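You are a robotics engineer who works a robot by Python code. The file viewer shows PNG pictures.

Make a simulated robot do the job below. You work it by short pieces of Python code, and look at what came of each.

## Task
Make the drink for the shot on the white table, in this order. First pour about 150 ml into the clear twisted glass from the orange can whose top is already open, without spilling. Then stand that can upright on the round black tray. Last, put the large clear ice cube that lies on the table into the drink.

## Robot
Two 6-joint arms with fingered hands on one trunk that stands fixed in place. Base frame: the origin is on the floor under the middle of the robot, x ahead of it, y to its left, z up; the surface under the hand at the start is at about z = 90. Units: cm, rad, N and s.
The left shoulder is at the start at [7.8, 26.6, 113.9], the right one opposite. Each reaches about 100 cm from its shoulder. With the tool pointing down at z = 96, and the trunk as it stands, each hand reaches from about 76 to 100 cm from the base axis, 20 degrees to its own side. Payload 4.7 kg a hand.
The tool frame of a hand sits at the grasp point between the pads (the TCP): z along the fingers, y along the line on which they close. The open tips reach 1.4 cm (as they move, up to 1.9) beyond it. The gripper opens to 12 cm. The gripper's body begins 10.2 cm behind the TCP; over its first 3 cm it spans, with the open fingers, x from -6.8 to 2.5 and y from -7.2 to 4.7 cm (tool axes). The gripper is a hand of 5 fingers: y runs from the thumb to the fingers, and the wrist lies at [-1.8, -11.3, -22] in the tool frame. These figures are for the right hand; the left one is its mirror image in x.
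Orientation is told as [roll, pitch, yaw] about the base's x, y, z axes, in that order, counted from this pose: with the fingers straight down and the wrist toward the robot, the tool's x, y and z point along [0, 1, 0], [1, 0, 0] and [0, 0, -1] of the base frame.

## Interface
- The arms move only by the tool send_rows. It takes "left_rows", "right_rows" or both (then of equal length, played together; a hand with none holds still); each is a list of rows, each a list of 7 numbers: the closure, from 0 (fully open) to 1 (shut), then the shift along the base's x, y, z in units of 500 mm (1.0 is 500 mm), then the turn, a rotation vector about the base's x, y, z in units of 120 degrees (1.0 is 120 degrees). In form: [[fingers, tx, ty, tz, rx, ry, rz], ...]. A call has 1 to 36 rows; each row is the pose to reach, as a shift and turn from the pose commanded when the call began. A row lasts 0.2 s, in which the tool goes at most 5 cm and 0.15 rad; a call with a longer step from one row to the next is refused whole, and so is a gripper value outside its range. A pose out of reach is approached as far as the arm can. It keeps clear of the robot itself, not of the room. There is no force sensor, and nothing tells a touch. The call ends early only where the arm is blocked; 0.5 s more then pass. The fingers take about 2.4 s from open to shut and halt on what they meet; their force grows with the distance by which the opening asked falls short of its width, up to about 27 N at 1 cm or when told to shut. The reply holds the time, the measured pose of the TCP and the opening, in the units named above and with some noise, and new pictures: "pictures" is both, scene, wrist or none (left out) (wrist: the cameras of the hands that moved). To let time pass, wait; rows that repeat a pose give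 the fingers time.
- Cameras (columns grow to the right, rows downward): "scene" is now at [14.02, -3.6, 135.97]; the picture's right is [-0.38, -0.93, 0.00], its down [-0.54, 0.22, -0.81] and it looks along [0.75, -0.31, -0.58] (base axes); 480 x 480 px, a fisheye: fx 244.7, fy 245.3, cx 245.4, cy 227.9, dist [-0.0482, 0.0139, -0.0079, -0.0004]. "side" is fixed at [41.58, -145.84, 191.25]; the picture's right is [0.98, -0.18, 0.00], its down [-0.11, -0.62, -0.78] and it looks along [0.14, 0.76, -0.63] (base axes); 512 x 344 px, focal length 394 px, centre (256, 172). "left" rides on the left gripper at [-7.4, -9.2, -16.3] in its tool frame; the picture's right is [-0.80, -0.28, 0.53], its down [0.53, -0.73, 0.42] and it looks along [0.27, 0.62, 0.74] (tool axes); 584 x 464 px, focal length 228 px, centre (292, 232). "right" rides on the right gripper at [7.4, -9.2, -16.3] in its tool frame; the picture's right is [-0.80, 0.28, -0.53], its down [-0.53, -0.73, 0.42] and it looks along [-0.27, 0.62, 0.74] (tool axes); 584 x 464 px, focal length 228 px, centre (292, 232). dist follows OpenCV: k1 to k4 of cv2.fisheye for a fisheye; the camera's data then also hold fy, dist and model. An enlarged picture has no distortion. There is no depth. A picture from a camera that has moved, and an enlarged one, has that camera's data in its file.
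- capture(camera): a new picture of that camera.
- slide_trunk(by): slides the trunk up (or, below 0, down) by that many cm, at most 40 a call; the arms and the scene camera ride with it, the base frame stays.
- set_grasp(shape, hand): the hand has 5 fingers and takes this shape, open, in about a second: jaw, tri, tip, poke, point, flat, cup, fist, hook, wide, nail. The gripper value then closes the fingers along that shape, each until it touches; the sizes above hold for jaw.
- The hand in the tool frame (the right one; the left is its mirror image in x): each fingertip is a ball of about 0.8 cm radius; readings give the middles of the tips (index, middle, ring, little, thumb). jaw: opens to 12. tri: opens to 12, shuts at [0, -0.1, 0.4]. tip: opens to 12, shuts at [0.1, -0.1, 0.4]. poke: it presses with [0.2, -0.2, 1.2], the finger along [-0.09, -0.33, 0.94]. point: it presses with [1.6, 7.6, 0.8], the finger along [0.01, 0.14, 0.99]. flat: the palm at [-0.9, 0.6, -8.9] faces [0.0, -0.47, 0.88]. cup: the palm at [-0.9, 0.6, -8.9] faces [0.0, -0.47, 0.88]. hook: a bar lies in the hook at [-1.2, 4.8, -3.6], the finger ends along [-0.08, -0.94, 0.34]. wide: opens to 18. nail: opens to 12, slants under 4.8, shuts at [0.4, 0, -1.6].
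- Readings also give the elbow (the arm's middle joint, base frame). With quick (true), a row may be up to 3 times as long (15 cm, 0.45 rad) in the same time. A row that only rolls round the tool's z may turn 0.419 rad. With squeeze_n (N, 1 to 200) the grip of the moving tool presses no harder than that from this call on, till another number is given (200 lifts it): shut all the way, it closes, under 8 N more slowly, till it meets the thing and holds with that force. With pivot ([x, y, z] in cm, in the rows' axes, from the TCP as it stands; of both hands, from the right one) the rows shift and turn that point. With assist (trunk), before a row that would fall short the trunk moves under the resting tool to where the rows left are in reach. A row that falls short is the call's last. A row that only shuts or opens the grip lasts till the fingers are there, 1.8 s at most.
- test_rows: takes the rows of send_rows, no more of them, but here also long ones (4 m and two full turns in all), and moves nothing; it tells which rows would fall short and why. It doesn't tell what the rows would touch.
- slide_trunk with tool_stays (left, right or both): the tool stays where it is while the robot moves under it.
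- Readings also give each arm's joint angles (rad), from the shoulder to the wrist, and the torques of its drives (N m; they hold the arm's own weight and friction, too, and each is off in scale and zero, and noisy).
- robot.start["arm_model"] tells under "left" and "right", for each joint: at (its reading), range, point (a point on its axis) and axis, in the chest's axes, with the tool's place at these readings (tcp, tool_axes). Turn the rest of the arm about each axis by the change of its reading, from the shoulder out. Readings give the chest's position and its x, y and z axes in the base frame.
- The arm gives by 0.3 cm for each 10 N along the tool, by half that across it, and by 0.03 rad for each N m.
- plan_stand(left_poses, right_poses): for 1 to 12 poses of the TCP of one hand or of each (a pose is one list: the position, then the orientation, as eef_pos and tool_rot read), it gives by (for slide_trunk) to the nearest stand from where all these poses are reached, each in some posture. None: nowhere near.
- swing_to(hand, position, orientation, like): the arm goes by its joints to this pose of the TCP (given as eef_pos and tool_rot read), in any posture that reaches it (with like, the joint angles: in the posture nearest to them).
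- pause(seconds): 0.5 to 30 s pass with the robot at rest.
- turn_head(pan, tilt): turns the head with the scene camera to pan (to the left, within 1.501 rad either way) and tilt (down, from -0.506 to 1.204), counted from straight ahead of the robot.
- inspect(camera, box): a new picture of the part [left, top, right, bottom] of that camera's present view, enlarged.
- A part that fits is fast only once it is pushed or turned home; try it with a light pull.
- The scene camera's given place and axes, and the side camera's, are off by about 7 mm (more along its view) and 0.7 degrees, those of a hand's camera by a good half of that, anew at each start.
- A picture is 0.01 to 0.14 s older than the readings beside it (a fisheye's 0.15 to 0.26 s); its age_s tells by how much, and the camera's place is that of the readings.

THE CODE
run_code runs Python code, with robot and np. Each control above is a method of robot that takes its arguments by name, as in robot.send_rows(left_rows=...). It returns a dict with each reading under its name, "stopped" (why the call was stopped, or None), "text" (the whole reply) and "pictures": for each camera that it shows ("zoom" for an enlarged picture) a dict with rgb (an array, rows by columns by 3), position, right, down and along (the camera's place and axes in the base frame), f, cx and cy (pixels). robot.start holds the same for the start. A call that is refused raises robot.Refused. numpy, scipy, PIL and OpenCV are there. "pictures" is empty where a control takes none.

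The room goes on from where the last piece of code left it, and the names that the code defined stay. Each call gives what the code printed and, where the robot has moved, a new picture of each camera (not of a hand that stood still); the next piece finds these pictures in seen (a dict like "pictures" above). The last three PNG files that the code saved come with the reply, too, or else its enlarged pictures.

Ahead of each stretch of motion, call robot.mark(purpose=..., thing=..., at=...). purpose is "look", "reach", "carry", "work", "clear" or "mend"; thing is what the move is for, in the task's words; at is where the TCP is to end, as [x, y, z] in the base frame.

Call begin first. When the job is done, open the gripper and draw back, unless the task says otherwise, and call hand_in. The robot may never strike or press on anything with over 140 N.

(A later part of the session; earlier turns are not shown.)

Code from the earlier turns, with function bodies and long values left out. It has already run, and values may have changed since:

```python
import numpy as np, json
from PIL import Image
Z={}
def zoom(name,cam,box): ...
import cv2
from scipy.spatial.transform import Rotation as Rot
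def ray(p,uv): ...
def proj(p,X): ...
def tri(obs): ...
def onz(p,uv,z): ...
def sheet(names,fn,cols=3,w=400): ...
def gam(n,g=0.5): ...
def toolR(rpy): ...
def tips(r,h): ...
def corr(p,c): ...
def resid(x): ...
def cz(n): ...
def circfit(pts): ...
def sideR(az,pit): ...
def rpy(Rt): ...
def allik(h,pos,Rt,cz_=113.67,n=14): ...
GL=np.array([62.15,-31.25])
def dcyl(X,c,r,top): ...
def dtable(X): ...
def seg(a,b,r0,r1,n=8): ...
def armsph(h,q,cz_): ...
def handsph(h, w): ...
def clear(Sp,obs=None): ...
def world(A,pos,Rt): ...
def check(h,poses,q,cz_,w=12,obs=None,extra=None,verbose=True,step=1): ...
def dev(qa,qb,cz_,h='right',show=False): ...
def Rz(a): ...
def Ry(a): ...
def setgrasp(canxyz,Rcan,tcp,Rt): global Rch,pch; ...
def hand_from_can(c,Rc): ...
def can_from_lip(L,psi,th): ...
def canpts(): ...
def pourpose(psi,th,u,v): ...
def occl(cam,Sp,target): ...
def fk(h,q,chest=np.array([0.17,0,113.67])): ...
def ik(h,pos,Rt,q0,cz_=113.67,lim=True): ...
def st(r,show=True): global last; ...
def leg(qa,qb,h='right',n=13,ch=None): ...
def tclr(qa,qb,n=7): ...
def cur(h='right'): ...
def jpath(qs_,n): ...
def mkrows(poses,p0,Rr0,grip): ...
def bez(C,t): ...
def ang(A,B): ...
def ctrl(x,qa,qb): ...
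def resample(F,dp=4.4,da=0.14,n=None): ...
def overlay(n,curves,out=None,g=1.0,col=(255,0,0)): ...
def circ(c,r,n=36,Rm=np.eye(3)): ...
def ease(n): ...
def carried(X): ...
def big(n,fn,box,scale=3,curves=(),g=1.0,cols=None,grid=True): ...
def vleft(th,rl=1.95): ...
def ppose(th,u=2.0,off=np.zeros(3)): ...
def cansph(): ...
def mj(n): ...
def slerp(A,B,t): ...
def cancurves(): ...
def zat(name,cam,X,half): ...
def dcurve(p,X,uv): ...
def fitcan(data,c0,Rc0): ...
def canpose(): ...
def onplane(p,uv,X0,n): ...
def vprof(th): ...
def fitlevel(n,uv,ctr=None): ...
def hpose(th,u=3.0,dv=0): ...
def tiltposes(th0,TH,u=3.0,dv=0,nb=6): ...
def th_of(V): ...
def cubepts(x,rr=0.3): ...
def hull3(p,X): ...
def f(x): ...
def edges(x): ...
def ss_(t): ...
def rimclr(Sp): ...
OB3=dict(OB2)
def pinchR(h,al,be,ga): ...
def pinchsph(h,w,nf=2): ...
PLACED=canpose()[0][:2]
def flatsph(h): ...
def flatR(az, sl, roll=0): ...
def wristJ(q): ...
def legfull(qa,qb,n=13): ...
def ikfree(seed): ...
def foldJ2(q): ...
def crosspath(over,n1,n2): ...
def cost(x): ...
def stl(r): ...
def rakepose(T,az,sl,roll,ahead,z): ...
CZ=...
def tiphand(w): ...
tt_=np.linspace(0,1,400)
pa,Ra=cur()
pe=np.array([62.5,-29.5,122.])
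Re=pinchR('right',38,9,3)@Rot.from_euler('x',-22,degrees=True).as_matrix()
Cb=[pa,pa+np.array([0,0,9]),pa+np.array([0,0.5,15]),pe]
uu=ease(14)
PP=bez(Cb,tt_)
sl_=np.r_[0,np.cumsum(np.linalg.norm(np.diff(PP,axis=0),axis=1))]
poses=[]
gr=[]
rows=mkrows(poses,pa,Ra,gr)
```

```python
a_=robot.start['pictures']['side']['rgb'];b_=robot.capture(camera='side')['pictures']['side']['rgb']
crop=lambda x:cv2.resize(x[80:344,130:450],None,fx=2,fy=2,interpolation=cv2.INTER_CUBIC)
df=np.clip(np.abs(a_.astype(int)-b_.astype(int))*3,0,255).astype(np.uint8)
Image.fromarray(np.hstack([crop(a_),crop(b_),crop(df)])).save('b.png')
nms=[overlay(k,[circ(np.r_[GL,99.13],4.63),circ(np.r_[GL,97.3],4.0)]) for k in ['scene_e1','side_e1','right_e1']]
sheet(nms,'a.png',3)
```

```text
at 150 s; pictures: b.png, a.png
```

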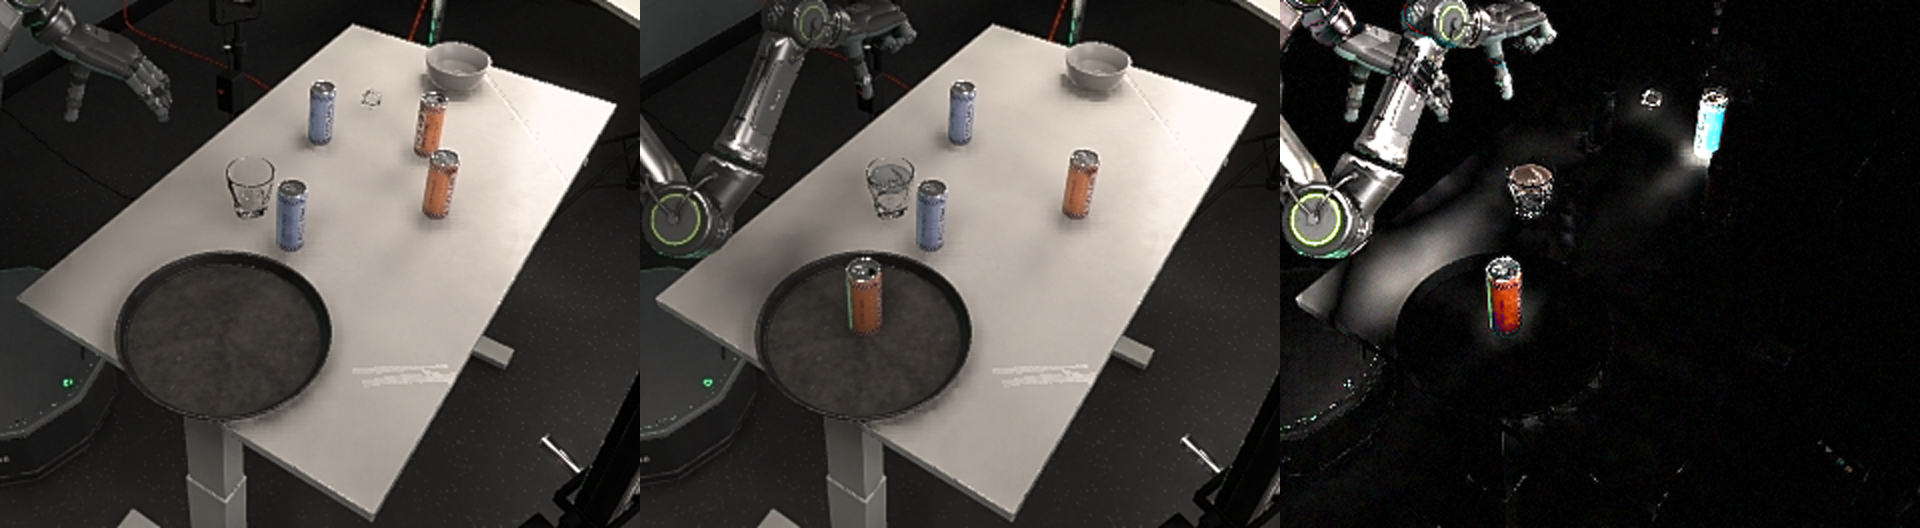

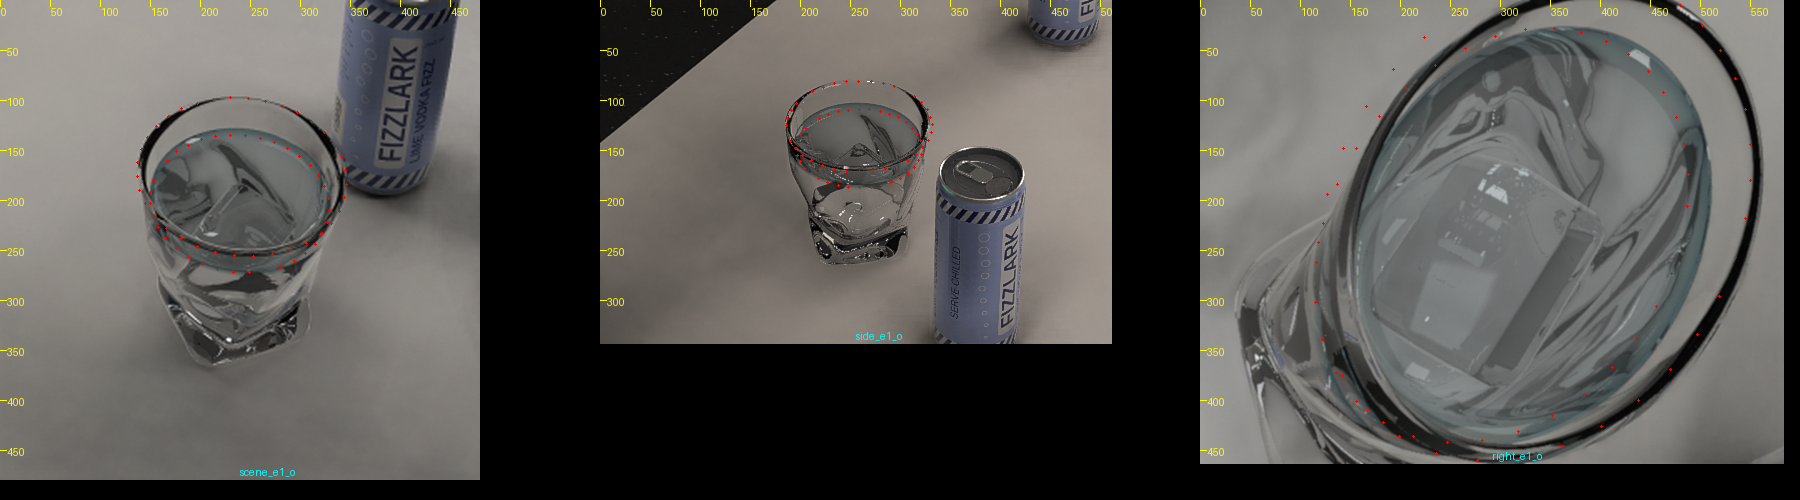

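```python
n1=[overlay(k,[circ(np.r_[GL,96.55],3.88)]) for k in ['scene_d1','side_d1']]
n2=[overlay(k,[circ(np.r_[GL,97.6],4.08)]) for k in ['scene_e1','side_e1']]
def cr(k,z):
    u=proj(cz(k[:-2]),np.r_[GL,z])[0];s=int(cz(k[:-2])['f']*6.0/np.linalg.norm(np.r_[GL,z]-cz(k[:-2])['position']))
    im=Z[k]['rgb'][max(0,int(u[1])-s):int(u[1])+s,max(0,int(u[0])-s):int(u[0])+s]
    return cv2.resize(im,(480,480),interpolation=cv2.INTER_CUBIC)
Image.fromarray(np.hstack([cr(k,96.5) for k in n1+n2])).save('a.png')
print([ (z,round(float(vprof(z)),1)) for z in (96.3,96.55,96.8,97.3,97.6)])
```

```text
[(96.3, 2.3), (96.55, 2.3), (96.8, 2.4), (97.3, 2.4), (97.6, 2.4)]
at 150 s; pictures: a.png
```

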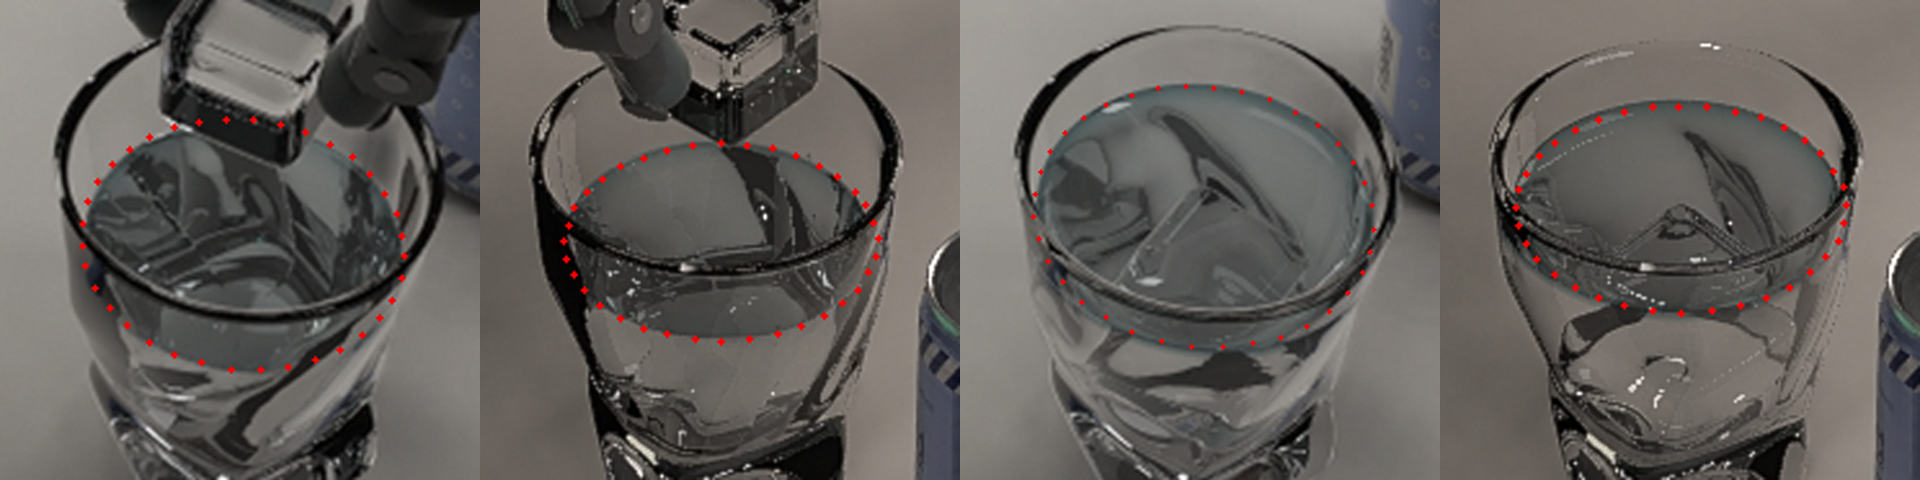

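Request:
hand_in()

```text
Handed in.
```

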